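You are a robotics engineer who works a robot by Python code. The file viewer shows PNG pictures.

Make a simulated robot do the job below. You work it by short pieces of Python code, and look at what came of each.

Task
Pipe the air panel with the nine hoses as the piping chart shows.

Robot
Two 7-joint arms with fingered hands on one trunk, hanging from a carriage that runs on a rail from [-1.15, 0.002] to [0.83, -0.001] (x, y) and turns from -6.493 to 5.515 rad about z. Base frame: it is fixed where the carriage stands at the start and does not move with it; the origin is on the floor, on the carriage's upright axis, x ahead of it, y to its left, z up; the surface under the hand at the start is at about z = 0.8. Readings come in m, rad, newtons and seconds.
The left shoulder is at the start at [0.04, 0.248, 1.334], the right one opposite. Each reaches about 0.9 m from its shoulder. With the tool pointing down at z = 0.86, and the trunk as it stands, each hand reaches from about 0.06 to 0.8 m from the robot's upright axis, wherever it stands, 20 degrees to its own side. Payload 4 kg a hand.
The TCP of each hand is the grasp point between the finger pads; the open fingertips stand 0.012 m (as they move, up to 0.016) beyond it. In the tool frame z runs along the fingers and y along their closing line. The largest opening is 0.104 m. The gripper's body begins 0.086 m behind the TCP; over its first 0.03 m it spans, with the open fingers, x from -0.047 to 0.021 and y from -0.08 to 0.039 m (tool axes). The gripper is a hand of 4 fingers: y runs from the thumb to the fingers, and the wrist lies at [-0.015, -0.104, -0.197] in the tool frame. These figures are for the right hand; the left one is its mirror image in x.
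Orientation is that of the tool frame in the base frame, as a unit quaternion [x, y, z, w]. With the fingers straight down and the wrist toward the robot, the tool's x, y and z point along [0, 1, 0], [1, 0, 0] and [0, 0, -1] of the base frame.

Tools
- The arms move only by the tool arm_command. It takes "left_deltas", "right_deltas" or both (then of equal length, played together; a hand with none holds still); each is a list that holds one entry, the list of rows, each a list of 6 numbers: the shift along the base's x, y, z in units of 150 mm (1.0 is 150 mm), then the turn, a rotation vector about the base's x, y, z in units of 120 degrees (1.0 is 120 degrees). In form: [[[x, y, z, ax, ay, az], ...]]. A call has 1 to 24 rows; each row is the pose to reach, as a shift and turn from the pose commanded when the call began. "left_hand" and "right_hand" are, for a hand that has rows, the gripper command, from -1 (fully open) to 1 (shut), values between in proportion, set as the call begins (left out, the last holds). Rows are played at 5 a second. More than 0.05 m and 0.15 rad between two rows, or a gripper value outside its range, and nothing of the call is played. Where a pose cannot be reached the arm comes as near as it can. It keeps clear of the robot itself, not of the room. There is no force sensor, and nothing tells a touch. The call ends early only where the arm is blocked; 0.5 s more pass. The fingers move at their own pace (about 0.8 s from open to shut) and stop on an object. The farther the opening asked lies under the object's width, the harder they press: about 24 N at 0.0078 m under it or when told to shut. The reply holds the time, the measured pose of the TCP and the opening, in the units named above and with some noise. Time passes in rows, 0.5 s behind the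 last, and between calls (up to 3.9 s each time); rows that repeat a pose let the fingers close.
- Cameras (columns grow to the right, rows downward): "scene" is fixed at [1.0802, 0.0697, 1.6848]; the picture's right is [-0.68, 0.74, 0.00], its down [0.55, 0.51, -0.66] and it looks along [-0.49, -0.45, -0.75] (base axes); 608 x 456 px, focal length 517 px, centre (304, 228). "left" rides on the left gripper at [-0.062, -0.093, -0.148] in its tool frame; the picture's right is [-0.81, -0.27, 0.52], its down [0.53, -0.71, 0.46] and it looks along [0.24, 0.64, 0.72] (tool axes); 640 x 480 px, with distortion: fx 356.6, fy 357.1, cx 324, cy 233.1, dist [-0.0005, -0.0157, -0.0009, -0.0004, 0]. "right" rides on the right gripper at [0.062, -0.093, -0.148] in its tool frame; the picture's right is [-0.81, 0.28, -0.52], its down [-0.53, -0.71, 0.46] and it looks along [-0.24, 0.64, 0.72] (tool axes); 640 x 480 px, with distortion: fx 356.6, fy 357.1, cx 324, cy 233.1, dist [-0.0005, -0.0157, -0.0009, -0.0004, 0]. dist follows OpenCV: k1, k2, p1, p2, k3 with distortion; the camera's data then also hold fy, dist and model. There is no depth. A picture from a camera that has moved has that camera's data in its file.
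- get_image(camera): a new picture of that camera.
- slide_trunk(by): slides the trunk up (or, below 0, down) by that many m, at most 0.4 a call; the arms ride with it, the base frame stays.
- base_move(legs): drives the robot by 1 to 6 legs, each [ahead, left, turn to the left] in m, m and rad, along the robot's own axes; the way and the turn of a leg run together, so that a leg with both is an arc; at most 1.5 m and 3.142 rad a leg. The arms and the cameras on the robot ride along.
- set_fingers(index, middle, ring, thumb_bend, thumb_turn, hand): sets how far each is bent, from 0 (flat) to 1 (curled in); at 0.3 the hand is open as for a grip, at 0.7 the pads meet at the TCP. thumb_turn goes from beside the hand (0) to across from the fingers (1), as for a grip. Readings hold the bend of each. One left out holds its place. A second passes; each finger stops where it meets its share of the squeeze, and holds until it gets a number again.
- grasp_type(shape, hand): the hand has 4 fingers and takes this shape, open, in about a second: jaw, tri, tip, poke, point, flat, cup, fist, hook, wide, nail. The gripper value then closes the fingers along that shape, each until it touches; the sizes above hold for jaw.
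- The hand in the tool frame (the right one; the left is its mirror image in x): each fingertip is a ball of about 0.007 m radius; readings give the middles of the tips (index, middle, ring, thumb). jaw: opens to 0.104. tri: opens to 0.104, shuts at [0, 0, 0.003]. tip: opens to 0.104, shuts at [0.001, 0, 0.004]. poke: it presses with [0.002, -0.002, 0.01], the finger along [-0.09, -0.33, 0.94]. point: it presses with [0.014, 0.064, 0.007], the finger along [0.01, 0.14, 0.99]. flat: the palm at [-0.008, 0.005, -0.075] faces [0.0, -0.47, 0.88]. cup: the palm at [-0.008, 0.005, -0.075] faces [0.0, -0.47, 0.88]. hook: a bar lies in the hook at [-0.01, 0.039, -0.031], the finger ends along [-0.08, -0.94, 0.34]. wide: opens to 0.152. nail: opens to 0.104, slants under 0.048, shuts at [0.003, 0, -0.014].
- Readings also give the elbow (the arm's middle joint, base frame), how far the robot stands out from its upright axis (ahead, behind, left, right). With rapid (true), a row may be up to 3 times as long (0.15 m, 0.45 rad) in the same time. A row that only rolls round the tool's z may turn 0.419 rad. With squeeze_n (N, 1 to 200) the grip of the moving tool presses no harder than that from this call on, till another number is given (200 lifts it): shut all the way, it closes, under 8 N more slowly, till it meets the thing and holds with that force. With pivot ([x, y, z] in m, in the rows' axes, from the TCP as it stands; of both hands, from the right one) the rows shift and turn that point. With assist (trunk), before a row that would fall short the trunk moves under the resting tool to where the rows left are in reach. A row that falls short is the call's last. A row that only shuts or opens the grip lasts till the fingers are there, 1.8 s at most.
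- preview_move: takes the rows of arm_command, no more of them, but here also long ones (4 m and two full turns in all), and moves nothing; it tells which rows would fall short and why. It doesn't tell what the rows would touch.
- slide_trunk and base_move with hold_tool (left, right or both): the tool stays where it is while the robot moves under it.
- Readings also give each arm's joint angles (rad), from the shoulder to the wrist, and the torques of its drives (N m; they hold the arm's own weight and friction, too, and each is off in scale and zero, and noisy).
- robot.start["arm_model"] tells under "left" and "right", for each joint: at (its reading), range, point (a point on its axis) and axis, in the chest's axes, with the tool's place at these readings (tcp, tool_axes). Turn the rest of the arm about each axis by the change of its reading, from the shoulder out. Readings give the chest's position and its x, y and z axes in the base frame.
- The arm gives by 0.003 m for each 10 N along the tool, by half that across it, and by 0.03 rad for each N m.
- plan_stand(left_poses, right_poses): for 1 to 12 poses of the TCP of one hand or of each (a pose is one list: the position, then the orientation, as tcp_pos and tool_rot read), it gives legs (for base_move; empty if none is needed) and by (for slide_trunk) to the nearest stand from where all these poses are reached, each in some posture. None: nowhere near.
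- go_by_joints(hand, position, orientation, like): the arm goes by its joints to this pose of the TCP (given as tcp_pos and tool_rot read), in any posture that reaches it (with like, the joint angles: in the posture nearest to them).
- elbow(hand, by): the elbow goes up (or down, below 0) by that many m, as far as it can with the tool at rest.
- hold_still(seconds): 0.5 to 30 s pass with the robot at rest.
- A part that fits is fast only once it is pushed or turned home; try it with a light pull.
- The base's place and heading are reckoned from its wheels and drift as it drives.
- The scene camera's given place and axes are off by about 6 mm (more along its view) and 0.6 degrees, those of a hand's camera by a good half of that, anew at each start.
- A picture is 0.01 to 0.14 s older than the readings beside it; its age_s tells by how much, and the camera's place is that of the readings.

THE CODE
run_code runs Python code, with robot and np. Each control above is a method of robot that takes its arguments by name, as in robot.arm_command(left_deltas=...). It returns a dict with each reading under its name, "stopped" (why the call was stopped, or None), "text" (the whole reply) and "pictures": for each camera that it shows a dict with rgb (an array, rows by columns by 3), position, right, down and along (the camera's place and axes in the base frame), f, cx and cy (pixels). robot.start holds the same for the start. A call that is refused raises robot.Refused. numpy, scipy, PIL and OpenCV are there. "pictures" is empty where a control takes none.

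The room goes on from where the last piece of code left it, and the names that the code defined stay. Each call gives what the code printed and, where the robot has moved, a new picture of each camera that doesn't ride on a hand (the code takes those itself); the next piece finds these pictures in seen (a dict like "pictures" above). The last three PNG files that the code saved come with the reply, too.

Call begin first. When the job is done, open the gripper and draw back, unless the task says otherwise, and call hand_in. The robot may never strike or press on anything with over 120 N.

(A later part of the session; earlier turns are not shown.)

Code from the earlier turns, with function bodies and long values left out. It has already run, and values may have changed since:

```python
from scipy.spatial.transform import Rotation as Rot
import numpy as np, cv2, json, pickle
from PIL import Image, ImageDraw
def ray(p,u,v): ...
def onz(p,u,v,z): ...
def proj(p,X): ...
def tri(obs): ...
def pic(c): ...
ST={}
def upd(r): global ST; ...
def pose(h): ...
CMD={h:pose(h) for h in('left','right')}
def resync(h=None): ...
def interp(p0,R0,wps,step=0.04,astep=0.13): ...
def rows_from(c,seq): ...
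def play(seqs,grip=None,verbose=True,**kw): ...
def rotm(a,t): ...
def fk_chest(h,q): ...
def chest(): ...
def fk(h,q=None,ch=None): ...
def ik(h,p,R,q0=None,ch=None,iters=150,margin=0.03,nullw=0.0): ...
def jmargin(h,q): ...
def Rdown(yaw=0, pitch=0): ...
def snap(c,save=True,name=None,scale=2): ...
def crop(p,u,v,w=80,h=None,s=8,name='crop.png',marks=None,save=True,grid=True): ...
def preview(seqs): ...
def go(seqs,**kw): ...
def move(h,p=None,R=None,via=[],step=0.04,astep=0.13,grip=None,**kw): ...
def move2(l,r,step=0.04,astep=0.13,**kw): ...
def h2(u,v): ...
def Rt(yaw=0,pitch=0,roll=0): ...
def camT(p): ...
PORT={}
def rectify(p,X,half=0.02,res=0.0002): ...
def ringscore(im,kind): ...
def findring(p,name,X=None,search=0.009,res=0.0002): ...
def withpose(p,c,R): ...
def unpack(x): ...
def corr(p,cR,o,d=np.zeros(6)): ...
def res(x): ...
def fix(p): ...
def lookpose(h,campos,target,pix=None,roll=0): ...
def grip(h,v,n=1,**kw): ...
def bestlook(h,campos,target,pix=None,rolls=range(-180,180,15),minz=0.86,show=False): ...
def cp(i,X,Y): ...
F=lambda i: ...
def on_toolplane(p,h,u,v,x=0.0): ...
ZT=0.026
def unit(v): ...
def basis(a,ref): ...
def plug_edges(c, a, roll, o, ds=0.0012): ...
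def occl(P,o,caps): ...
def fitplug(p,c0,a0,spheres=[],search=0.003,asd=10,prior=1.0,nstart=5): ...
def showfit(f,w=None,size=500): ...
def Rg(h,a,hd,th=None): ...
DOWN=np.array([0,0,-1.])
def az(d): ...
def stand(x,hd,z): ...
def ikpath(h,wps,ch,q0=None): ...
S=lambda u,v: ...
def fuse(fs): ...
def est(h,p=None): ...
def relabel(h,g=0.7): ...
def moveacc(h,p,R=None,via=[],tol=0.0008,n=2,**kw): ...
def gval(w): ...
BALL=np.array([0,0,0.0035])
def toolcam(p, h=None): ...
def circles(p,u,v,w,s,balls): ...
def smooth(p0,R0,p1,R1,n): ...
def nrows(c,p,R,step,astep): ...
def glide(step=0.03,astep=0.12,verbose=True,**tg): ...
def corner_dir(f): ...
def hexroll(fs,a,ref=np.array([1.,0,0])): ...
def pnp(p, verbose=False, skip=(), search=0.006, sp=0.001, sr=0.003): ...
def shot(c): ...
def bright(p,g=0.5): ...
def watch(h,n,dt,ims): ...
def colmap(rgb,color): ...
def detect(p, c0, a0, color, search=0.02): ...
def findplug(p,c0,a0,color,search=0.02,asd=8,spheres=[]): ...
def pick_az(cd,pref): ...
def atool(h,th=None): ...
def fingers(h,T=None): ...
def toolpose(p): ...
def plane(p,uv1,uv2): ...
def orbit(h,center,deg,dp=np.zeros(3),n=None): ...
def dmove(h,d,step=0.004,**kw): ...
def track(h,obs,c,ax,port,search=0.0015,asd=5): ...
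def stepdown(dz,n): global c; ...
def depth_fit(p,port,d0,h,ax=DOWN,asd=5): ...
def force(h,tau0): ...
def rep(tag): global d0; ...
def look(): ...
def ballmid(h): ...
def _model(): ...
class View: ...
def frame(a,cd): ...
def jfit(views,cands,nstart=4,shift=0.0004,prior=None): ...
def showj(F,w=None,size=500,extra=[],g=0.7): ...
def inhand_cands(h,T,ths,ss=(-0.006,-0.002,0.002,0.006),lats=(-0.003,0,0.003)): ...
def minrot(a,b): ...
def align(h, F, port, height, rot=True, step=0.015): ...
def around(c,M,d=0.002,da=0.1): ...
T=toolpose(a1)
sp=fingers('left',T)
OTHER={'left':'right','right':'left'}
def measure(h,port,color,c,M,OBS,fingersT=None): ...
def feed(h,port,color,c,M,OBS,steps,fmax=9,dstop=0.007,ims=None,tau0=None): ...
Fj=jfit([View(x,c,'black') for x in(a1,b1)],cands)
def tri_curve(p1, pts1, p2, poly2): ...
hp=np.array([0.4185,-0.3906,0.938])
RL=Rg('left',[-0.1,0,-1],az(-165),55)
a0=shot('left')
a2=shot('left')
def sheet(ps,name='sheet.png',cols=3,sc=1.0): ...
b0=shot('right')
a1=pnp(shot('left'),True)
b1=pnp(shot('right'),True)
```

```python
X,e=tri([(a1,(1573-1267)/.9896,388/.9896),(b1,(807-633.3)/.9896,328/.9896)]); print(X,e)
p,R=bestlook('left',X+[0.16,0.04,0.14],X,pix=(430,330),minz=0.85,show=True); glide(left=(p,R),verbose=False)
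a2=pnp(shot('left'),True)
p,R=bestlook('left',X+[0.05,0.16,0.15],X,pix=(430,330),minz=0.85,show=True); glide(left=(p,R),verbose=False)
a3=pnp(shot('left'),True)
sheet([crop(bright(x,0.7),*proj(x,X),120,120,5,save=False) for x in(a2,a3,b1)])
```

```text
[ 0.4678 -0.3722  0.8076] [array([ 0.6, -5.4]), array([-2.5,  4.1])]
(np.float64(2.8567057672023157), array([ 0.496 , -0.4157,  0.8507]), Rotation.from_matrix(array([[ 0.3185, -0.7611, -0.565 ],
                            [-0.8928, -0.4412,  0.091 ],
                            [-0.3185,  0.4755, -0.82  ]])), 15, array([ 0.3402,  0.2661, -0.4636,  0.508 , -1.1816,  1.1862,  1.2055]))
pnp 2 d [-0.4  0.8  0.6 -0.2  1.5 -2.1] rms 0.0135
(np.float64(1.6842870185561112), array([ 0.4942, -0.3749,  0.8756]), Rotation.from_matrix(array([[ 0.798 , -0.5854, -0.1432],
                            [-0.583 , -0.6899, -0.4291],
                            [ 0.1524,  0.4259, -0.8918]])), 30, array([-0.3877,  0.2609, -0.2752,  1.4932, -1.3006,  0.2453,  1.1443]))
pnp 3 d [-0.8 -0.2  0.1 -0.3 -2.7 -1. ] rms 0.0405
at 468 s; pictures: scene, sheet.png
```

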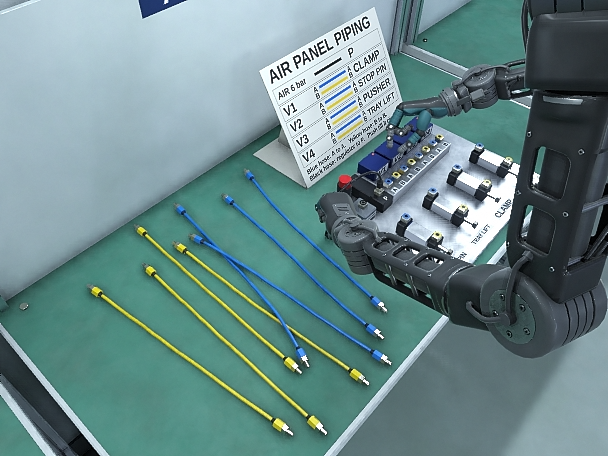

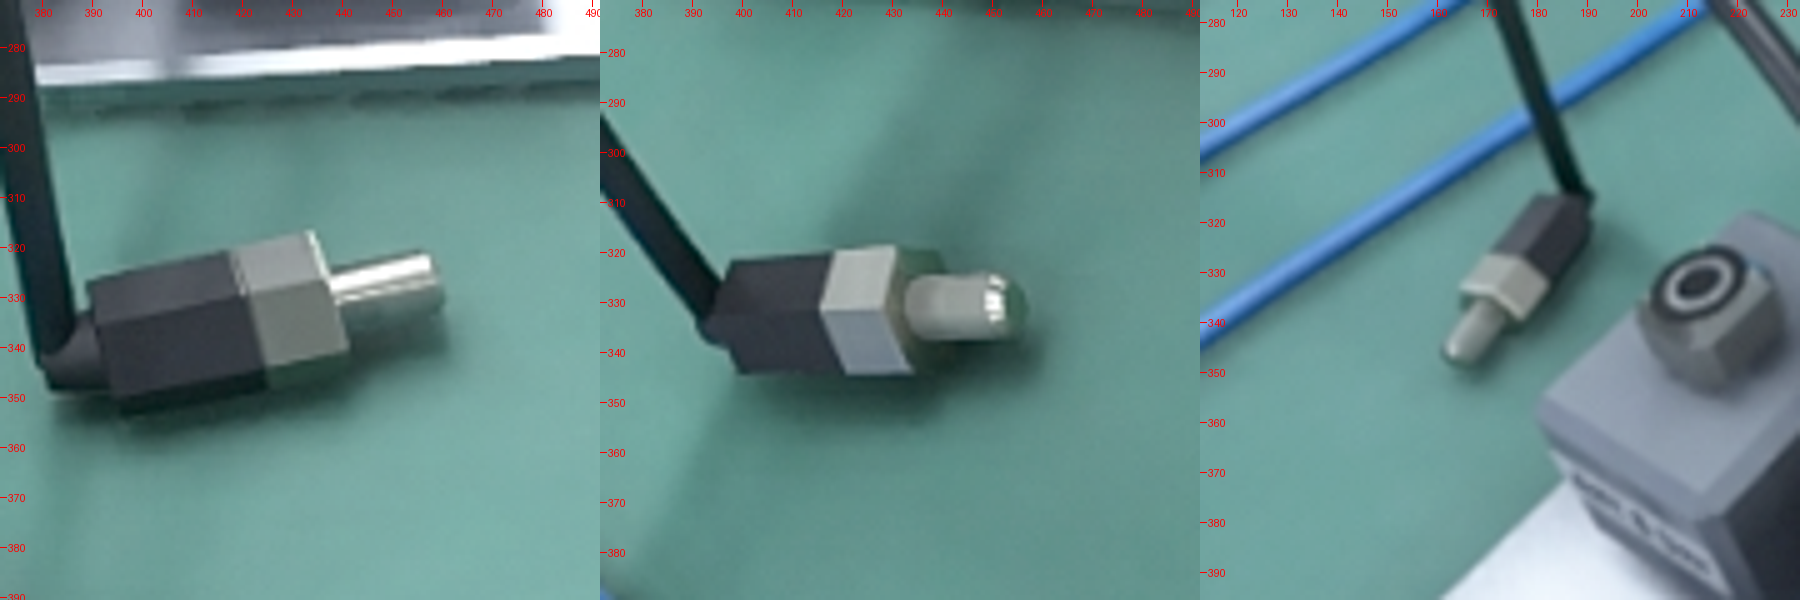

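```python
sheet([a2,a3,b1])
Xb,e=tri([(a2,383,342),(a3,395,334),(b1,188.5,314)]); print(Xb,e)
```

```text
[ 0.4779 -0.3989  0.8078] [array([-0.8,  0.4]), array([-0. , -0.7]), array([-0.4,  0.4])]
at 468 s; pictures: sheet.png
```

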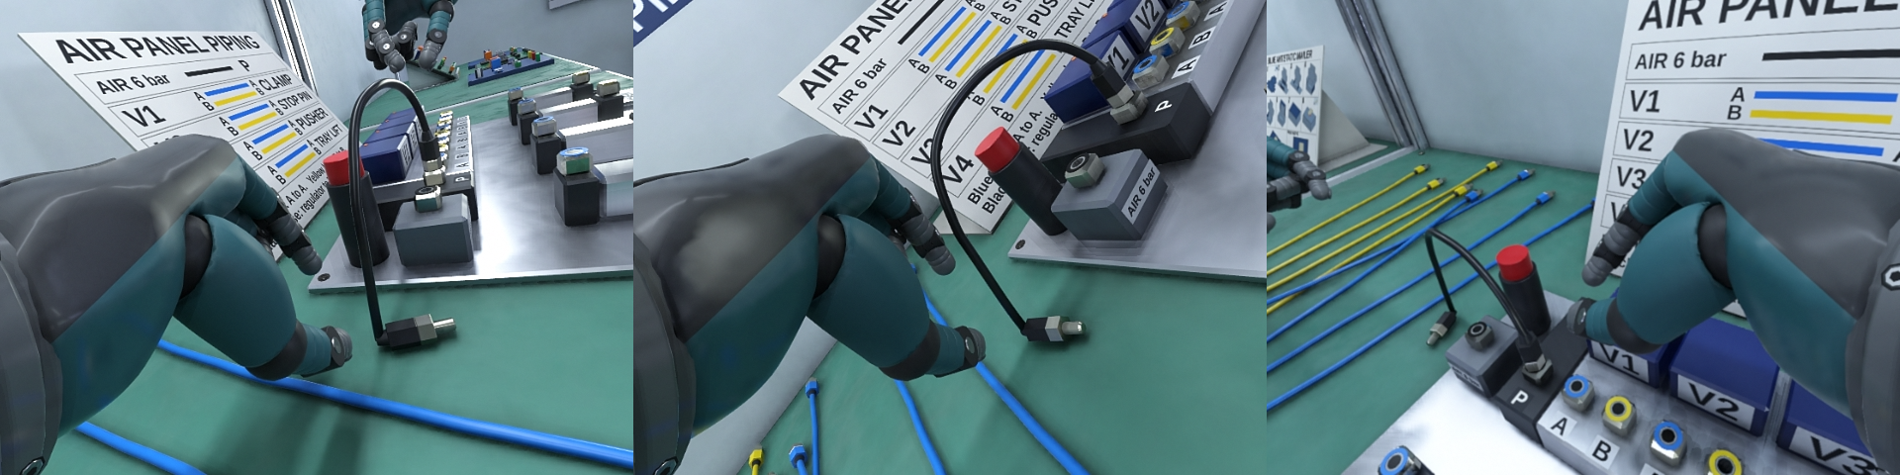

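```python
k=1/.9896
poly=[((1030-633.3)*k,330*k),((1000-633.3)*k,293*k),((963-633.3)*k,243*k),((941-633.3)*k,195*k),((937-633.3)*k,150*k)]
for X,e in tri_curve(a2,[(375*k,300*k),(367*k,260*k),(360*k,220*k),(357*k,190*k),(356*k,160*k)],a3,poly): print(X,e)
```

```text
[ 0.4718 -0.3965  0.8307] 0.28069451109213905
[ 0.4674 -0.3962  0.8543] 0.7276788509520027
[ 0.463  -0.3955  0.8765] 0.7787475237574728
[ 0.4575 -0.3946  0.8915] 0.4698782731542881
[ 0.4522 -0.3927  0.906 ] 0.6165661589095406
at 468 s; pictures: none, as the robot has not moved
```

```python
hp=np.array([0.4642,-0.3957,0.870]); RL=Rg('left',[0.2,0,-1],az(-175),62)
grip('left',gval(0.028))
glide(left=(hp-RL.apply(BALL+[0,0,0.04]),RL),verbose=False); relabel('left')
glide(left=(hp-RL.apply(BALL+[0,0,0.001]),RL),step=0.012)
a0=shot('left')
grip('left',1.0,n=4,squeeze_n=4); print(ST['left_opening'],ST['left_fingertips'])
ims=[]
glide(left=(CMD['left'][0]+[0,0,0.03],None),step=0.01,verbose=False); ims.append(shot('right'))
glide(left=(CMD['left'][0]+[0.005,0.06,0.045],None),step=0.01,verbose=False); print(ST['left_opening'],ST['left_fingertips'])
upd(robot.hold_still(seconds=3)); ims.append(shot('right'))
upd(robot.hold_still(seconds=4)); ims.append(shot('right'))
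sheet([crop(x,150,270,280,240,2,save=False) for x in ims])
```

```text
left [ 0.4673 -0.3979  0.8731] err [-0.0004 -0.0026  0.0003] aerr [ 0.0014 -0.0013 -0.0043] open 0.0256 q [-0.127, 0.445, -0.564, 1.272, -0.867, 0.265, 2.182]
0.0001 [[-0.0014, 0.0063, 0.005], [0.0078, -0.0045, -0.0542], [0.0244, -0.006, -0.0617], [-0.0002, -0.0109, 0.0039]]
0.0001 [[-0.0014, 0.0063, 0.005], [0.009, -0.0033, -0.0552], [0.0254, -0.005, -0.0621], [-0.0002, -0.0109, 0.0039]]
at 488 s; pictures: scene, sheet.png
```

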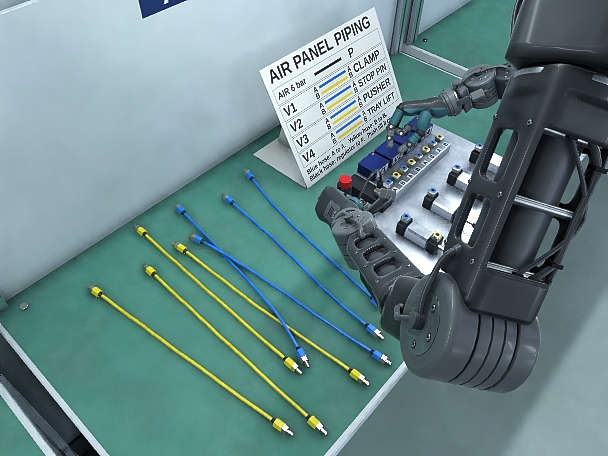

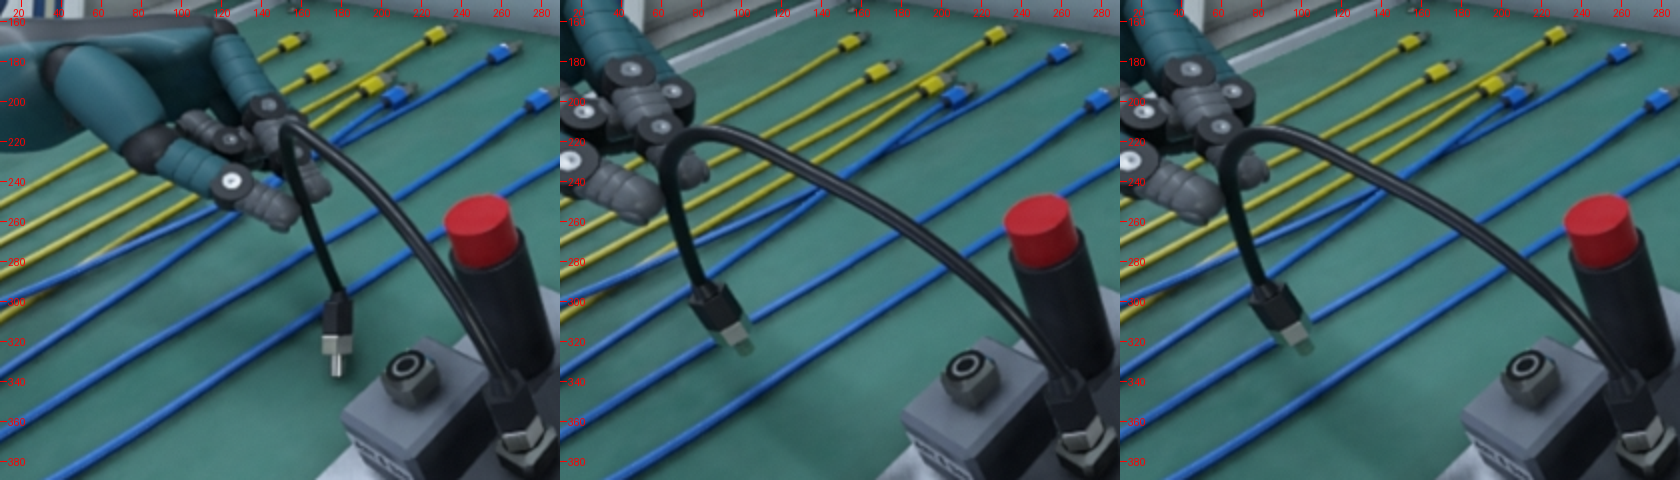

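```python
def hang_cands(c,a=DOWN,d=0.002,rolls=(0,20,40)):
    return [(c+[dx,dy,dz],frame(a,az(r))) for r in rolls for dx in(-d,0,d) for dy in(-d,0,d) for dz in(-d,0,d)]
def locate(ps,c0,color,a=DOWN,search=0.025,spheres=[]):
    ds=[detect(p,c0,a,color,search) for p in ps]
    c,e=tri([(p,*proj(p,d[0])) for p,d in zip(ps,ds)])
    pr=lambda c_,M: 0.002*(np.linalg.norm(M[:,2]-unit(a))/0.1)**2
    F=jfit([View(p,c,color,spheres) for p in ps],hang_cands(c,a),nstart=4,prior=pr)
    print('locate',F['c'],F['a'].round(3),'corner az',round(np.degrees(np.arctan2(F['cd'][1],F['cd'][0]))%60),'col',[round(d[1],2) for d in ds],'res',np.abs(e).max(),F['each'])
    return F
b1=pnp(shot('right'))
X0=pose('left')[0]+pose('left')[1].apply(BALL)+[0.005,0,-0.08]
Rr=Rg('right',DOWN,az(-50))
glide(right=(CMD['right'][0]+[0,0.06,0.05],None),verbose=False)
glide(right=(X0-Rr.apply(BALL+[0,0,0.065]),Rr),verbose=False)
b2=pnp(shot('right'),True)
Fh=locate([b1,b2],X0,'black')
sheet(showj(Fh)+[b2])
```

```text
pnp 4 d [-0.6 -0.4  0.  -0.7 -2.   2.4] rms 0.08549999999999999
locate [ 0.5007 -0.3331  0.869 ] [ 0.065  0.003 -0.998] corner az 22 col [0.8, 0.92] res 1.3 [np.float64(0.186), np.float64(0.166)]
at 493 s; pictures: scene, sheet.png
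```

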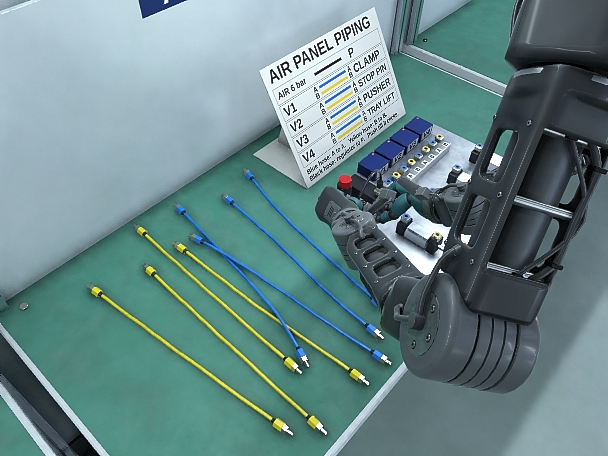

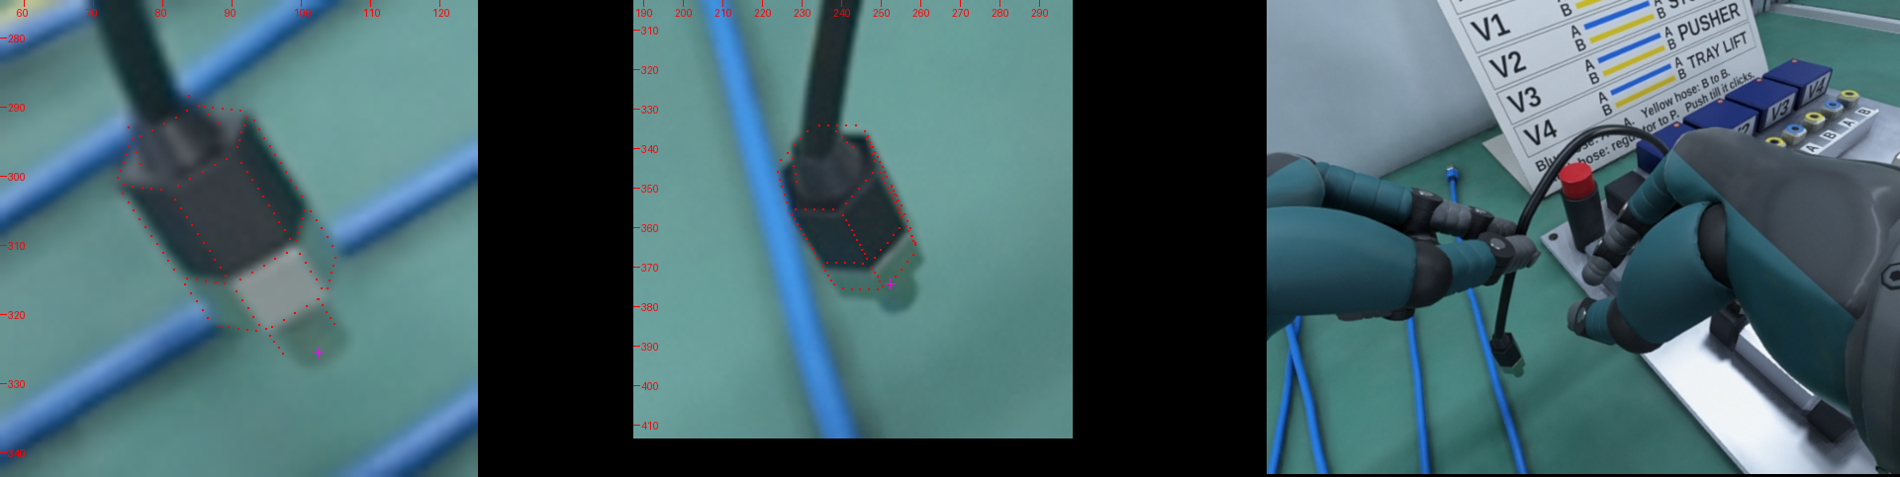

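```python
BALLH={'right':np.array([0.0010,0.0,0.0033]),'left':np.array([0,-0.0005,0.0035])}
def relabel_by(h,p):
    # label the commanded pose with the tool pose that this (corrected) picture implies
    CMD[h]=toolpose(p)
def grab(h,F,color,pref,s=-0.004,th=None,sq=10,w=0.032,back=0.025,spheres=[],hd=None):
    a=F['a']; c=F['c']
    if hd is None:
        cds=[Rot.from_rotvec(a*k*np.pi/3).apply(F['cd']) for k in range(6)]
        pv=az(pref) if np.isscalar(pref) else np.array(pref); hd=max(cds,key=lambda d:d@pv)
    R=Rg(h,a,hd,th); B=BALLH[h]
    if abs(ST[h+'_opening']-w)>0.006: grip(h,gval(w),n=2)
    glide(**{h:(c+s*a-R.apply(B+[0,0,back]),R)},step=0.02,verbose=False)
    p=shot(h); relabel_by(h,p)
    c1,cs=detect(p,c,a,color,0.008); v=View(p,c1,color,fingers(h,toolpose(p))+list(spheres)); d=unit(c1-v.o)
    pr=lambda c_,M: 0.01*(np.dot(c_-c1,d)/0.001)**2+0.004*(np.linalg.norm(M[:,2]-a)/0.05)**2
    F2=jfit([v],[(c1,F['M']),(c,F['M'])],nstart=2,prior=pr); print('grab shift',((F2['c']-c)*1000).round(1),'col',round(cs,2),F2['each'])
    assert np.linalg.norm(F2['c']-c)<0.009
    glide(**{h:(F2['c']+s*a-R.apply(B),R)},step=0.012,verbose=False)
    p0=shot(h); grip(h,1.0,n=4,squeeze_n=sq); p1=shot(h)
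    ft=np.array(ST[h+'_fingertips']); print('closed',ST[h+'_opening'],ft[0],ft[3],'gap',round(np.linalg.norm(ft[0]-ft[3])*1000,1))
    return showj(F2,w=80,size=400)+[crop(bright(x,0.7),325,300,80,80,5,save=False) for x in(p0,p1)]
Fh['a']=unit([0.02,0,-1])
ims=grab('right',Fh,'black',-45)
sheet(ims)
```

```text
grab shift [-0.2 -0.1 -0.6] col 0.72 [np.float64(0.216)]
closed 0.0083 [0.0015 0.0082 0.004 ] [ 0.0001 -0.0151  0.0033] gap 23.4
at 502 s; pictures: scene, sheet.png
```

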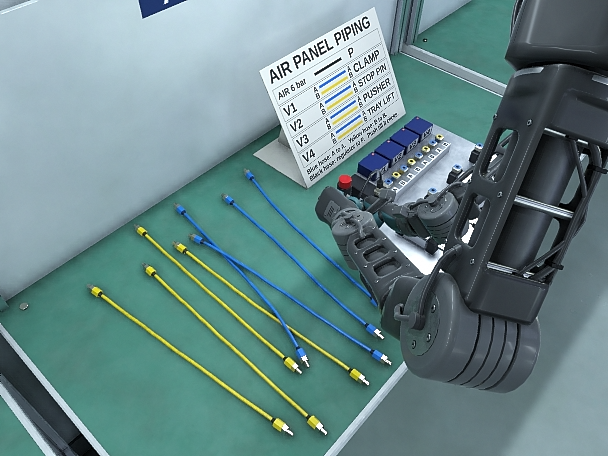

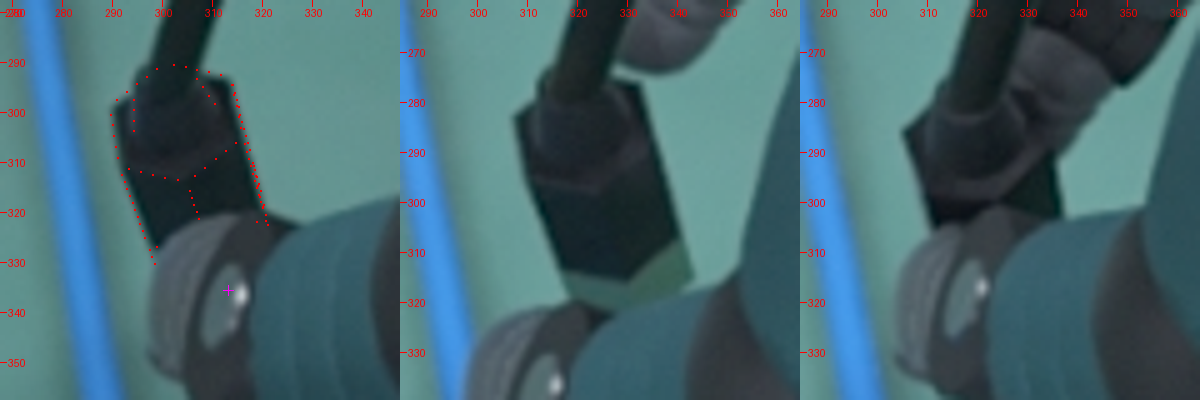

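```python
grip('left',gval(0.03),n=3)
glide(left=(CMD['left'][0]+[0.07,0.0,0.02],None),step=0.015,verbose=False); grip('left',gval(0.008),squeeze_n=10)
def held(h,s=0.004,th=None):
    a=atool(h,th); return BALLH[h]+[0,-0.0028,0]+s*a,a
def hover(h,port,hd,height=0.012,via_h=0.05,ct=None,at=None):
    if ct is None: ct,at=held(h)
    th=np.degrees(np.arctan2(abs(at[0]),at[2])); R=Rg(h,DOWN,az(hd),th); R=minrot(R.apply(at),DOWN)*R
    c=PORT[port]+[0,0,height+ZT]
    if via_h: glide(**{h:(c+[0,0,via_h]-R.apply(ct),R)},step=0.025,verbose=False)
    glide(**{h:(c-R.apply(ct),R)},step=0.015,verbose=False)
    return c,frame(DOWN,az(hd))
def obspose(h,X,azd,el=28,dist=0.25,pix=None,**kw):
    cp=X+dist*(np.cos(np.radians(el))*az(azd)+[0,0,np.sin(np.radians(el))])
    return bestlook(h,cp,X,pix=pix or ((470,330) if h=='left' else (178,330)),**kw)
glide(right=(CMD['right'][0]+[-0.01,0,0.07],None),verbose=False)
c,M=hover('right','RG',-80)
p,R=obspose('left',PORT['RG']+[0,0,0.02],15,minz=0.86,show=True); glide(left=(p,R),verbose=False)
a1=pnp(shot('left'),True)
orbit('left',PORT['RG'],-55)
a2=pnp(shot('left'),True)
b1=pnp(shot('right'),True); T=toolpose(b1); sp=fingers('right',T)
Fj=jfit([View(x,c,'black',sp) for x in(a1,a2)],inhand_cands('right',T,range(26,60,8)))
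print(Fj['a'],Fj['each'],(Fj['tip']-PORT['RG'])*1000,ST['right_opening'])
sheet(showj(Fj,w=90,size=630,extra=[PORT['RG']])+[crop(bright(b1,0.7),325,300,90,90,7,save=False),a1,a2])
```

```text
(np.float64(1.031685934902886), array([ 0.4875, -0.3909,  0.8687]), Rotation.from_matrix(array([[ 0.4195, -0.0293, -0.9073],
                            [ 0.0761, -0.9948,  0.0673],
                            [-0.9046, -0.0973, -0.4151]])), -60, array([ 0.012 ,  0.4219, -0.5649,  0.9563, -0.7288,  0.6898,  2.2122]))
pnp 2 d [-1.5  0.8 -0.2  0.4  0.4  1.4] rms 0.03
PREVIEW FAIL left hand would fall short: row 6, 7, 8, 9, 10, 11, 12, 13 (row 6: the arm is stretched; short by 0.008 m and 0.07 rad; the last pose is in reach with the trunk moved by -0.25 m; with assist the robot looks for a place from which the rows are in reach)
left fingertips at the last pose, as now bent (base frame): [[0.416, -0.472, 0.868], [0.456, -0.507, 0.882], [0.468, -0.517, 0.871], [0.437, -0.46, 0.87]]
Traceback (most recent call last):
  File "code77", line 20, in <module>
    orbit('left',PORT['RG'],-55)
    ~~~~~^^^^^^^^^^^^^^^^^^^^^^^
  File "code51", line 7, in orbit
    return go({h:seq},verbose=False)
  File "code9", line 12, in go
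    print('PREVIEW FAIL',t); raise RuntimeError('preview')
                             ^^^^^^^^^^^^^^^^^^^^^^^^^^^^^
RuntimeError: preview
at 516 s; pictures: scene
```

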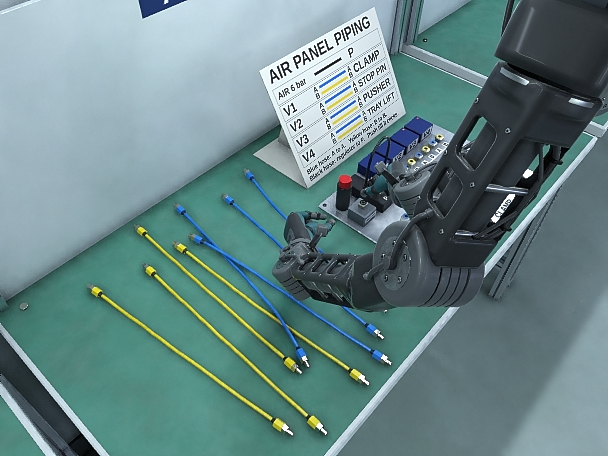

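```python
r=upd(robot.slide_trunk(by=-0.10,hold_tool='both')); print(ST['chest position'],pose('right')[0]-CMD['right'][0],pose('left')[0]-CMD['left'][0],ST['right_opening'])
a1=pnp(shot('left'),True)
p,R=obspose('left',PORT['RG']+[0,0,0.02],-35,el=30,minz=0.865,show=True); glide(left=(p,R),verbose=False)
a2=pnp(shot('left'),True)
b1=pnp(shot('right'),True); T=toolpose(b1); sp=fingers('right',T)
Fj=jfit([View(x,c,'black',sp) for x in(a1,a2)],inhand_cands('right',T,range(26,60,8)))
print(Fj['a'],Fj['each'],(Fj['tip']-PORT['RG'])*1000,ST['right_opening'])
sheet(showj(Fj,w=90,size=630,extra=[PORT['RG']])+[crop(bright(b1,0.7),325,300,90,90,7,save=False),a1,a2])
```

```text
[0.347, -0.0006, 1.413] [-0.0026  0.0002  0.0019] [ 0.0016 -0.0006  0.001 ] 0.0049
pnp 2 d [-0.5  0.2  0.2 -0.7 -0.3 -0.7] rms 0.0135
(np.float64(4.050547903762791), array([ 0.4894, -0.3789,  0.8814]), Rotation.from_matrix(array([[ 0.5346,  0.1752, -0.8267],
                            [ 0.8449, -0.132 ,  0.5184],
                            [-0.0183, -0.9756, -0.2186]])), -150, array([ 1.1769,  0.6961, -2.1435,  1.3332,  2.4251, -0.8114,  1.0253]))
PREVIEW FAIL left hand would fall short: row 12, 13, 14, 15, 16, 17, 18 (row 12: joint 3, 7 at its end (1 is at the shoulder); short by 0.003 m and 0.14 rad; another posture of the arm reaches the last pose; with assist the robot looks for a place from which the rows are in reach)
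left fingertips at the last pose, as now bent (base frame): [[0.489, -0.379, 0.87], [0.534, -0.395, 0.896], [0.549, -0.386, 0.901], [0.486, -0.375, 0.893]]
Traceback (most recent call last):
  File "code78", line 4, in <module>
    p,R=obspose('left',PORT['RG']+[0,0,0.02],-35,el=30,minz=0.865,show=True); glide(left=(p,R),verbose=False)
                                                                              ~~~~~^^^^^^^^^^^^^^^^^^^^^^^^^^
  File "code32", line 11, in glide
    return go({h:smooth(*CMD[h],*v,n) for h,v in tg.items()},verbose=verbose)
  File "code9", line 12, in go
    print('PREVIEW FAIL',t); raise RuntimeError('preview')
                             ^^^^^^^^^^^^^^^^^^^^^^^^^^^^^
RuntimeError: preview
at 518 s; pictures: scene
```

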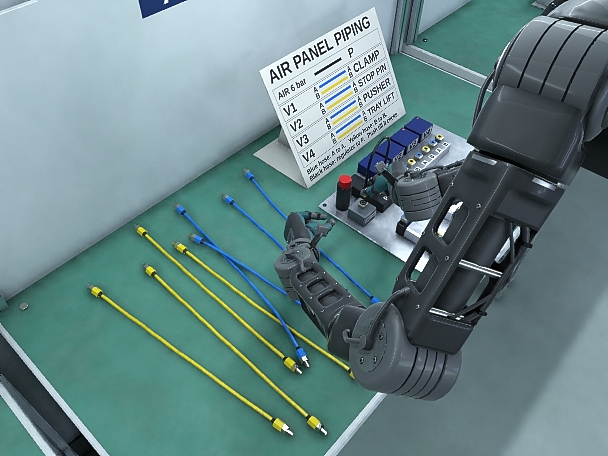

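```python
HS=np.array([[0,.014,.004,.007],[.002,.0235,-.009,.008],[.004,.032,-.032,.009],[.005,.032,-.056,.010],[.006,.032,-.081,.013],
[-.011,.028,-.03,.009],[-.010,.004,-.031,.008],[-.028,.025,-.036,.009],[-.026,.002,-.04,.008],[-.011,.032,-.056,.01],[-.029,.03,-.058,.01],[-.012,.032,-.081,.013],[-.032,.030,-.083,.013],
[0,-.014,.003,.0075],[0,-.025,-.016,.009],[0,-.03,-.033,.009],[0,-.035,-.05,.012],[0,-.037,-.07,.017],[0,-.04,-.095,.022],
[.004,.005,-.10,.018],[-.028,.005,-.10,.019],[0,-.025,-.12,.022],[-.026,-.025,-.12,.022],[-.014,-.05,-.135,.032],[-.015,-.071,-.153,.04],[-.015,-.104,-.197,.048],
[.062,-.093,-.148,.02],[.045,-.09,-.165,.014],[.025,-.085,-.165,.014]])
def hand_spheres(h,p,R,open_extra=0.0):
    S=HS.copy()
    if open_extra: S[:3,1]+=open_extra*np.array([1,1,.6]); S[13:16,1]-=open_extra*np.array([1,.9,.7])
    if h=='left': S[:,0]*=-1
    return R.apply(S[:,:3])+p,S[:,3]
def arm_spheres(h,q,ch=None):
    _,_,P,_=fk(h,q,ch); t=np.linspace(0,1,7)[:,None]
    return np.vstack([P[5]+t[1:]*(P[3]-P[5]),P[3]+t[1:]*(P[1]-P[3])]),np.r_[np.linspace(.045,.06,6),np.full(6,.06)]
BOX=[((-0.4,-0.78,0.7),(1.1,-0.1,0.807)),((-2,-1.2,0),(2,-0.775,2)),((0.04,-0.452,0.8),(0.30,-0.401,0.875)),((0.04,-0.46,0.8),(0.342,-0.34,0.843)),((0.047,-0.386,0.8),(0.332,-0.363,0.855)),
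((0.36,-0.395,0.8),(0.406,-0.35,0.847)),((0.373,-0.382,0.8),(0.393,-0.362,0.859)),((0.369,-0.441,0.8),(0.399,-0.411,0.894))]
for n in 'STCP':
    x=PORT[n+'A'][0]; BOX+=[((x-.018,-.292,.8),(x+.018,-.185,.844))]+[(tuple(PORT[n+k]-[.01,.01,.05]),tuple(PORT[n+k]+[.01,.01,0])) for k in 'AB']
BOXA=np.array(BOX)
HOSES={}
def env_clear(X,r,hoses=True,skip=()):
    d=np.linalg.norm(np.maximum(np.maximum(BOXA[None,:,0]-X[:,None],X[:,None]-BOXA[None,:,1]),0),axis=2).min(1)
    u=unit([0,-0.168,0.256]); b=np.array([0,-0.527,0.80]); t=np.clip((X-b)@u,0,0.307); Q=b+np.outer(t,u); Q[:,0]=np.clip(X[:,0],-0.03,0.392)
    d=np.minimum(d,np.linalg.norm(X-Q,axis=1))-r
    dh=np.full(len(X),9.)
    if hoses:
        for k,H in HOSES.items():
            if k not in skip: dh=np.minimum(dh,np.linalg.norm(X[:,None]-H[None],axis=2).min(1)-r-0.0035)
    return d,dh
def body(h,p=None,R=None,q=None,open_extra=0.0):
    if p is None: p,R=CMD[h]
    a,ra=hand_spheres(h,p,R,open_extra); b,rb=arm_spheres(h,ST[h+'_joint angles'] if q is None else q)
    return np.vstack([a,b]),np.r_[ra,rb]
def pair_clear(A,B): return (np.linalg.norm(A[0][:,None]-B[0][None],axis=2)-A[1][:,None]-B[1][None]).min()
def follow(h,p,R,n=None):
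    q=np.array(ST[h+'_joint angles']); n=n or max(2,nrows(CMD[h],p,R,0.12,0.45)); out=[]
    for pp,RR in interp(*CMD[h],[(p,R)],0.06,0.3):
        q,e=ik(h,pp,RR,q,iters=10,nullw=0.1,margin=0.02)
        if e>0.002: return None
        out.append((pp,RR,q))
    return out
def seen_free(o,X,S,r):
    D=X-o; L=np.linalg.norm(D); D/=L; t=np.clip((S-o)@D,0,L-0.012); return (np.linalg.norm(o+np.outer(t,D)-S,axis=1)-r).min()
def planlook(h,X,azs,els=(25,32,40),dists=(0.24,0.28),rolls=range(-120,121,20),pixs=None,clr=0.018,hclr=0.012,verbose=True,extra=None):
    pixs=pixs or [(470,330),(500,230),(420,370)]
    if h=='right': pixs=[(648-u,v) for u,v in pixs]
    B=body(OTHER[h]); cand=[]
    for ia,azd in enumerate(np.atleast_1d(azs)):
      for el in els:
        for dist in dists:
          cp=X+dist*(np.cos(np.radians(el))*az(azd)+[0,0,np.sin(np.radians(el))])
          for pix in pixs:
            for roll in rolls:
                p,R=lookpose(h,cp,X,pix,roll); A=hand_spheres(h,p,R); d,dh=env_clear(*A)
                if d.min()<clr or dh.min()<hclr or pair_clear(A,B)<0.02: continue
                cost=(R*CMD[h][1].inv()).magnitude()+2*np.linalg.norm(p-CMD[h][0])+0.02*(el-25)+6*(dist-0.24)+0.15*ia+(extra(p,R) if extra else 0)
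                cand.append((cost,p,R,(azd,el,dist,pix,roll)))
    cand.sort(key=lambda t:t[0])
    for cost,p,R,info in cand[:60]:
        path=follow(h,p,R)
        if path is None or jmargin(h,path[-1][2]).min()<0.08: continue
        ok=True
        for pp,RR,q in path:
            A=body(h,pp,RR,q); d,dh=env_clear(*A)
            if d.min()<clr*0.6 or dh.min()<min(hclr*0.4,env_clear(*body(h))[1].min()-0.002) or pair_clear(A,B)<0.008: ok=False;break
        if ok and preview({h:smooth(*CMD[h],p,R,nrows(CMD[h],p,R,0.03,0.12))})[0]:
            if verbose: print('look',h,info,round(cost,2))
            return p,R
    raise RuntimeError(f'no view ({len(cand)} candidates)')
p,R=planlook('left',PORT['RG']+[0,0,0.02],[-35,-25]); glide(left=(p,R),verbose=False)
a2=pnp(shot('left'),True)
b1=pnp(shot('right'),True); T=toolpose(b1); sp=fingers('right',T)
Fj=jfit([View(x,c,'black',sp) for x in(a1,a2)],inhand_cands('right',T,range(26,60,8)))
print(Fj['a'],Fj['each'],(Fj['tip']-PORT['RG'])*1000,ST['right_opening'])
sheet(showj(Fj,w=90,size=630,extra=[PORT['RG']])+[crop(bright(b1,0.7),325,300,90,90,7,save=False),a1,a2])
```

```text
look left (np.int64(-25), 32, 0.24, (420, 370), -80) 0.97
pnp 4 d [-1.5 -0.4  0.9  0.   1.1  3.2] rms 0.0735
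pnp 6 d [-1.  -0.3  0.1  2.1 -2.9 -0.2] rms 0.141
[-0.0922 -0.0434 -0.9948] [np.float64(0.159), np.float64(0.166)] [-4.1001 -1.0925 14.1229] 0.0047
at 520 s; pictures: scene, sheet.png
```

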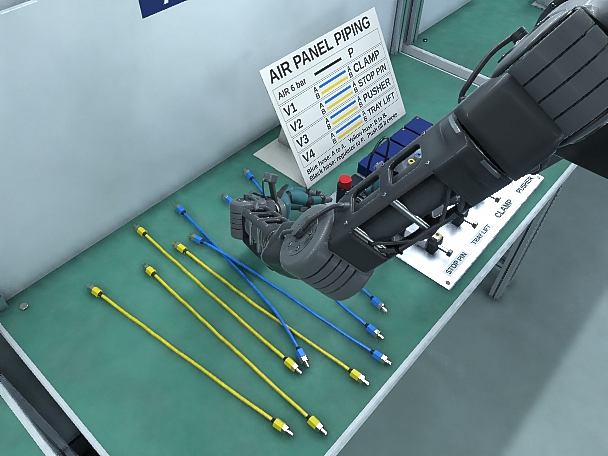

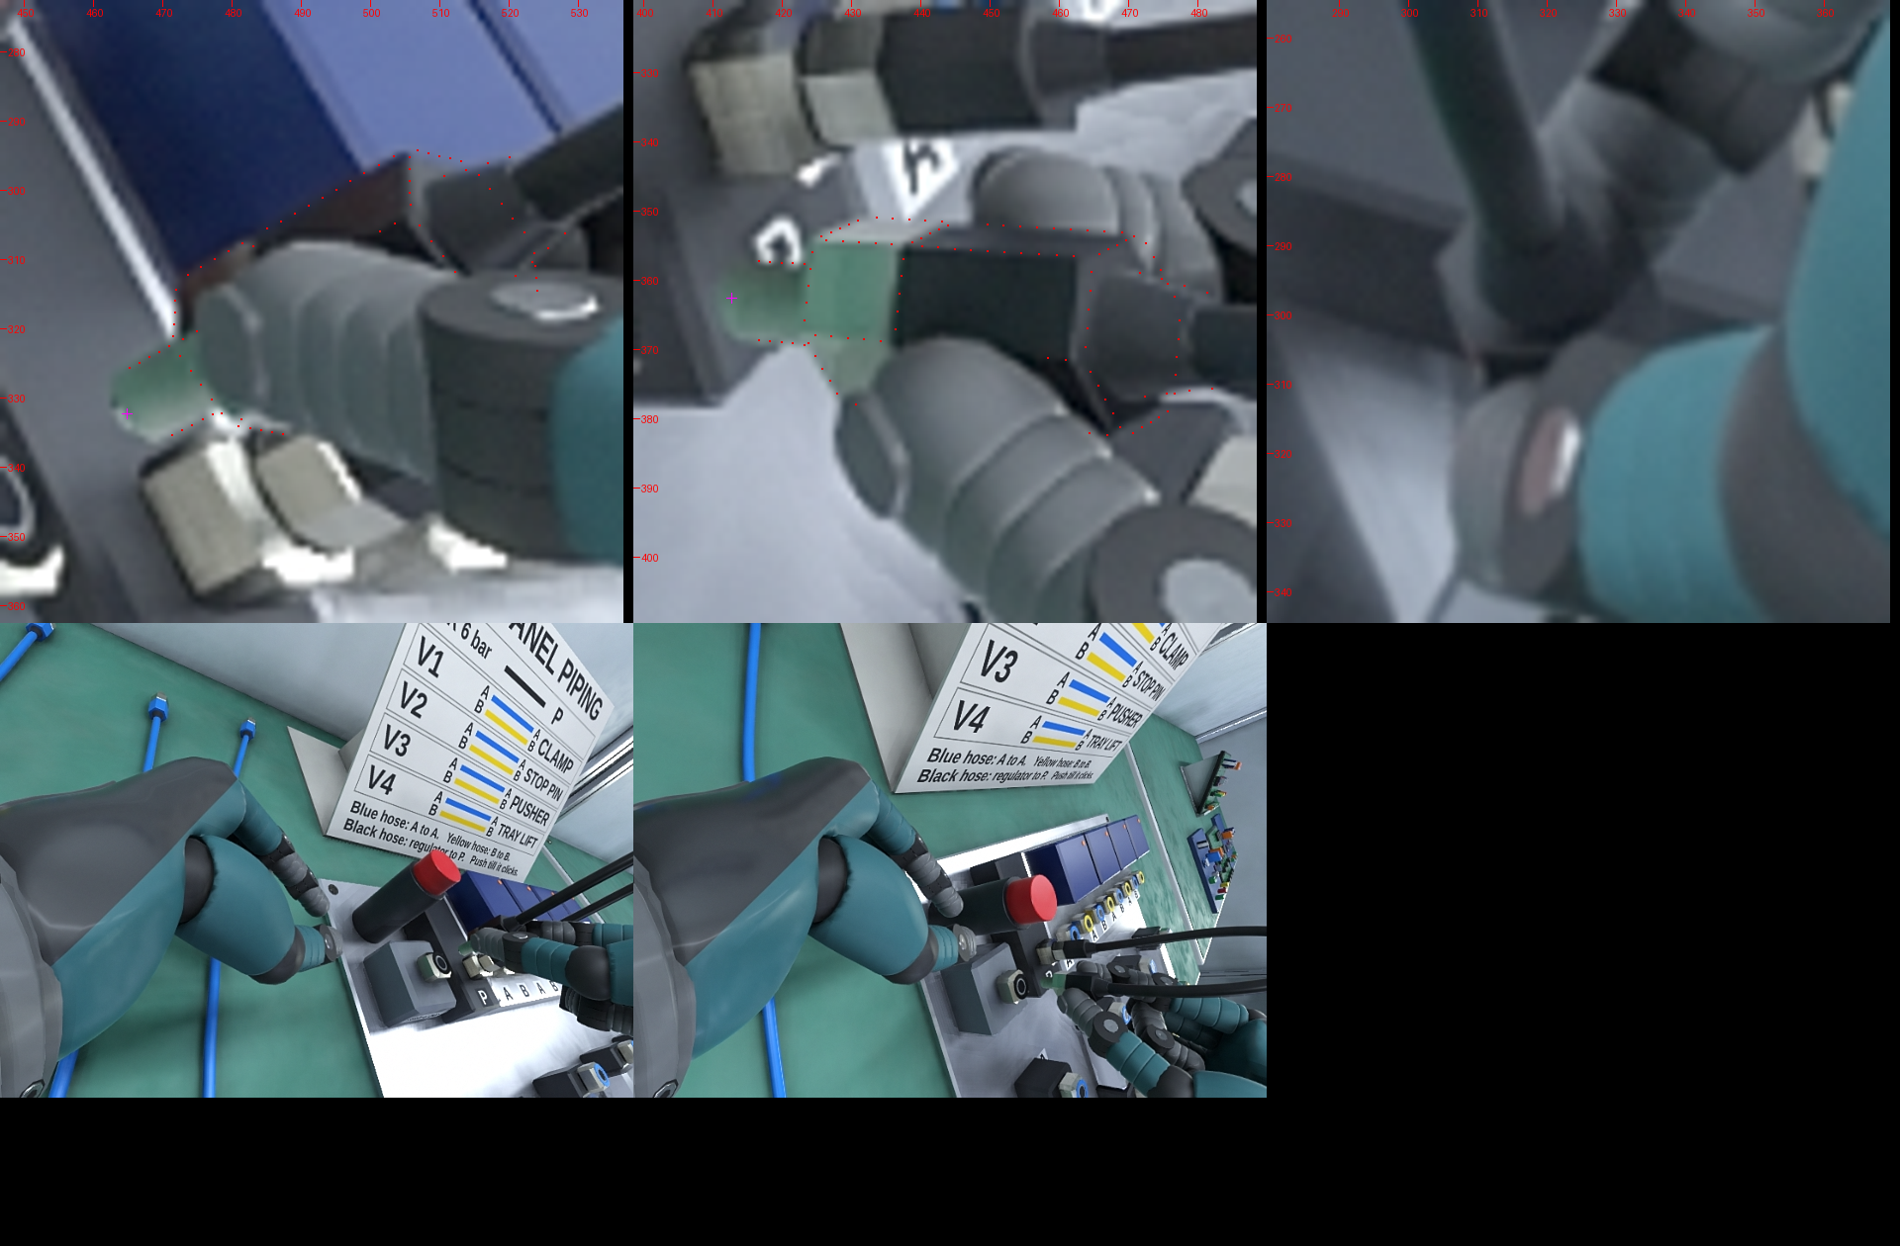

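```python
def intool(F,T): return T[1].inv().apply(F['c']-T[0]),T[1].inv().as_matrix()@F['M']
def now(h,IT):
    p=pnp(shot(h)); T=toolpose(p); return T[0]+T[1].apply(IT[0]),T[1].as_matrix()@IT[1],T,p
def refine(h,color,c,M,T,OBS,repnp=True):
    p=shot(OTHER[h]); p=pnp(withpose(p,*camT(OBS)),sp=0.0004,sr=0.001) if repnp else withpose(p,*camT(OBS))
    v=View(p,c,color,fingers(h,T)); d=unit(c-v.o)
    pr=lambda c_,M_: 0.01*(np.dot(c_-c,d)/0.001)**2+0.004*(np.dot(M_[:,2]-M[:,2],d)/0.03)**2
    return jfit([v],[(c,M)],nstart=1,prior=pr)
def servo(h,port,color,IT,OBS,height=0.0025,n=4,tol=0.0004):
    for k in range(n):
        c,M,T,p=now(h,IT); F=refine(h,color,c,M,T,OBS); e=F['tip']-PORT[port]-[0,0,height]
        print('servo own',((c+M[:,2]*ZT-PORT[port])*1000).round(1),'obs',((F['tip']-PORT[port])*1000).round(1),F['a'].round(3),'rings',p['nring'])
        if np.linalg.norm(e[:2])<tol and abs(e[2])<0.0015 or k==n-1: break
        dmove(h,-e)
    return F
IT=intool(Fj,T); OBS=a2
align('right',Fj,'RG',0.004)
Fs=servo('right','RG','black',IT,OBS)
sheet(showj(Fs,w=80,size=640,extra=[PORT['RG']]))
```

```text
servo own [1.  0.6 4. ] obs [0.5 0.9 3.3] [-0.024  0.017 -1.   ] rings 7
servo own [ 1.3 -0.7  3.1] obs [ 1.2 -0.7  2.2] [-0.015  0.011 -1.   ] rings 7
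servo own [-1.1  0.1  3.7] obs [-1.6  0.3  3.2] [-0.024  0.013 -1.   ] rings 6
servo own [ 0.8 -0.   2.8] obs [0.5 0.3 2.6] [-0.02   0.029 -0.999] rings 7
at 523 s; pictures: scene, sheet.png
```

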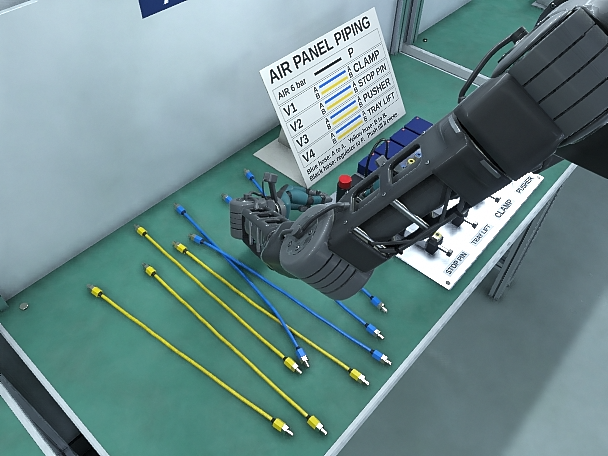

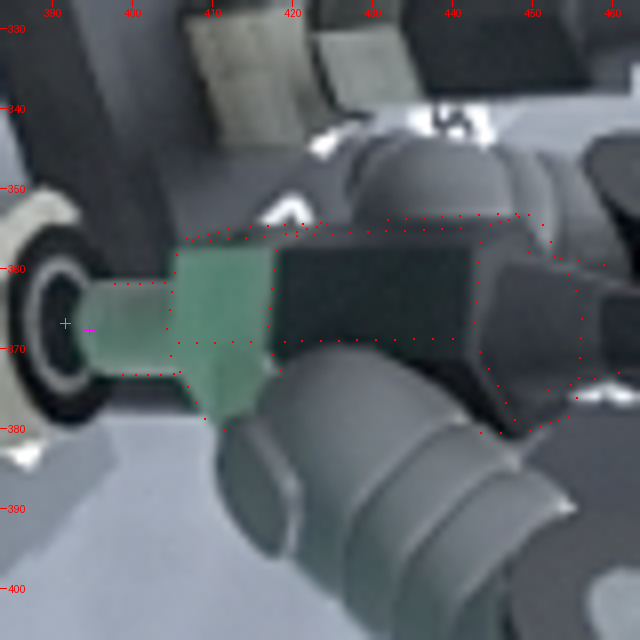

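```python
def feed(h,port,color,c,M,OBS,steps,fmax=9,dstop=0.007,ims=None,tau0=None,jam=True):
    tau0=np.array(ST[h+'_joint torques']) if tau0 is None else tau0; nom=PORT[port][2]-(c+M[:,2]*ZT)[2]; F=None
    for dz in steps:
        if dz: dmove(h,[0,0,-dz])
        nom+=dz
        F=measure(h,port,color,c+[0,0,-dz],M,OBS); c,M=F['c'],F['M']; Fo=force(h,tau0); ft=np.array(ST[h+'_fingertips']); gap=np.linalg.norm(ft[0]-ft[3])
        print(f"nom {nom*1000:.1f} depth {F['depth']*1000:.1f} lat {F['lat']*1000:.1f} a {F['a'].round(2)} F {Fo.round(1)} gap {gap*1000:.1f} sc {F['each'][0]:.2f}")
        if ims is not None: ims+=showj(F,w=66,size=400)
        F['jam']=jam and F['depth']<0.0022 and nom-F['depth']>0.0025; F['Fz']=Fo[2]
        if Fo[2]>fmax or F['depth']>dstop or F['jam']: break
    return c,M,F
ims=[]; tau0=np.array(ST['right_joint torques'])
c,M,Fm=feed('right','RG','black',Fs['c'],Fs['M'],OBS,[0.005,0.002,0.003,0.003],ims=ims,tau0=tau0,dstop=0.0055)
if not Fm['jam']:
    grip('right',1.0,n=2,squeeze_n=17); print('firm',ST['right_opening'],ST['right_fingertips'])
    c,M,Fm=feed('right','RG','black',c,M,OBS,[0.003]*6,fmax=19,dstop=0.0122,ims=ims,tau0=tau0)
sheet(ims,cols=5)
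```

```text
nom 2.4 depth 2.4 lat -0.3 a [-0.07  0.03 -1.  ] F [-0.7  0.2  0.5] gap 23.9 sc 0.19
nom 4.4 depth 3.0 lat -0.1 a [-0.06  0.06 -1.  ] F [-0.1  1.2  3.4] gap 23.9 sc 0.18
nom 7.4 depth 5.0 lat -1.0 a [-0.01  0.08 -1.  ] F [-0.6  0.6  4.6] gap 24.1 sc 0.17
nom 10.4 depth 7.5 lat -1.2 a [-0.02  0.11 -0.99] F [0.1 0.2 5.9] gap 24.1 sc 0.16
firm 0.0052 [[0.0012, 0.0073, 0.0038], [-0.0076, -0.0021, -0.0595], [-0.0245, -0.0042, -0.066], [-0.0035, -0.014, 0.0028]]
nom 10.5 depth 8.1 lat -1.8 a [-0.03  0.1  -0.99] F [-0.8  1.  10.6] gap 21.8 sc 0.16
nom 13.5 depth 9.1 lat -1.5 a [-0.02  0.1  -1.  ] F [-0.8  3.3 15.4] gap 21.8 sc 0.15
nom 16.5 depth 13.2 lat -1.4 a [-0.01  0.06 -1.  ] F [-0.7  1.8 12.8] gap 21.8 sc 0.15
at 528 s; pictures: scene, sheet.png
```

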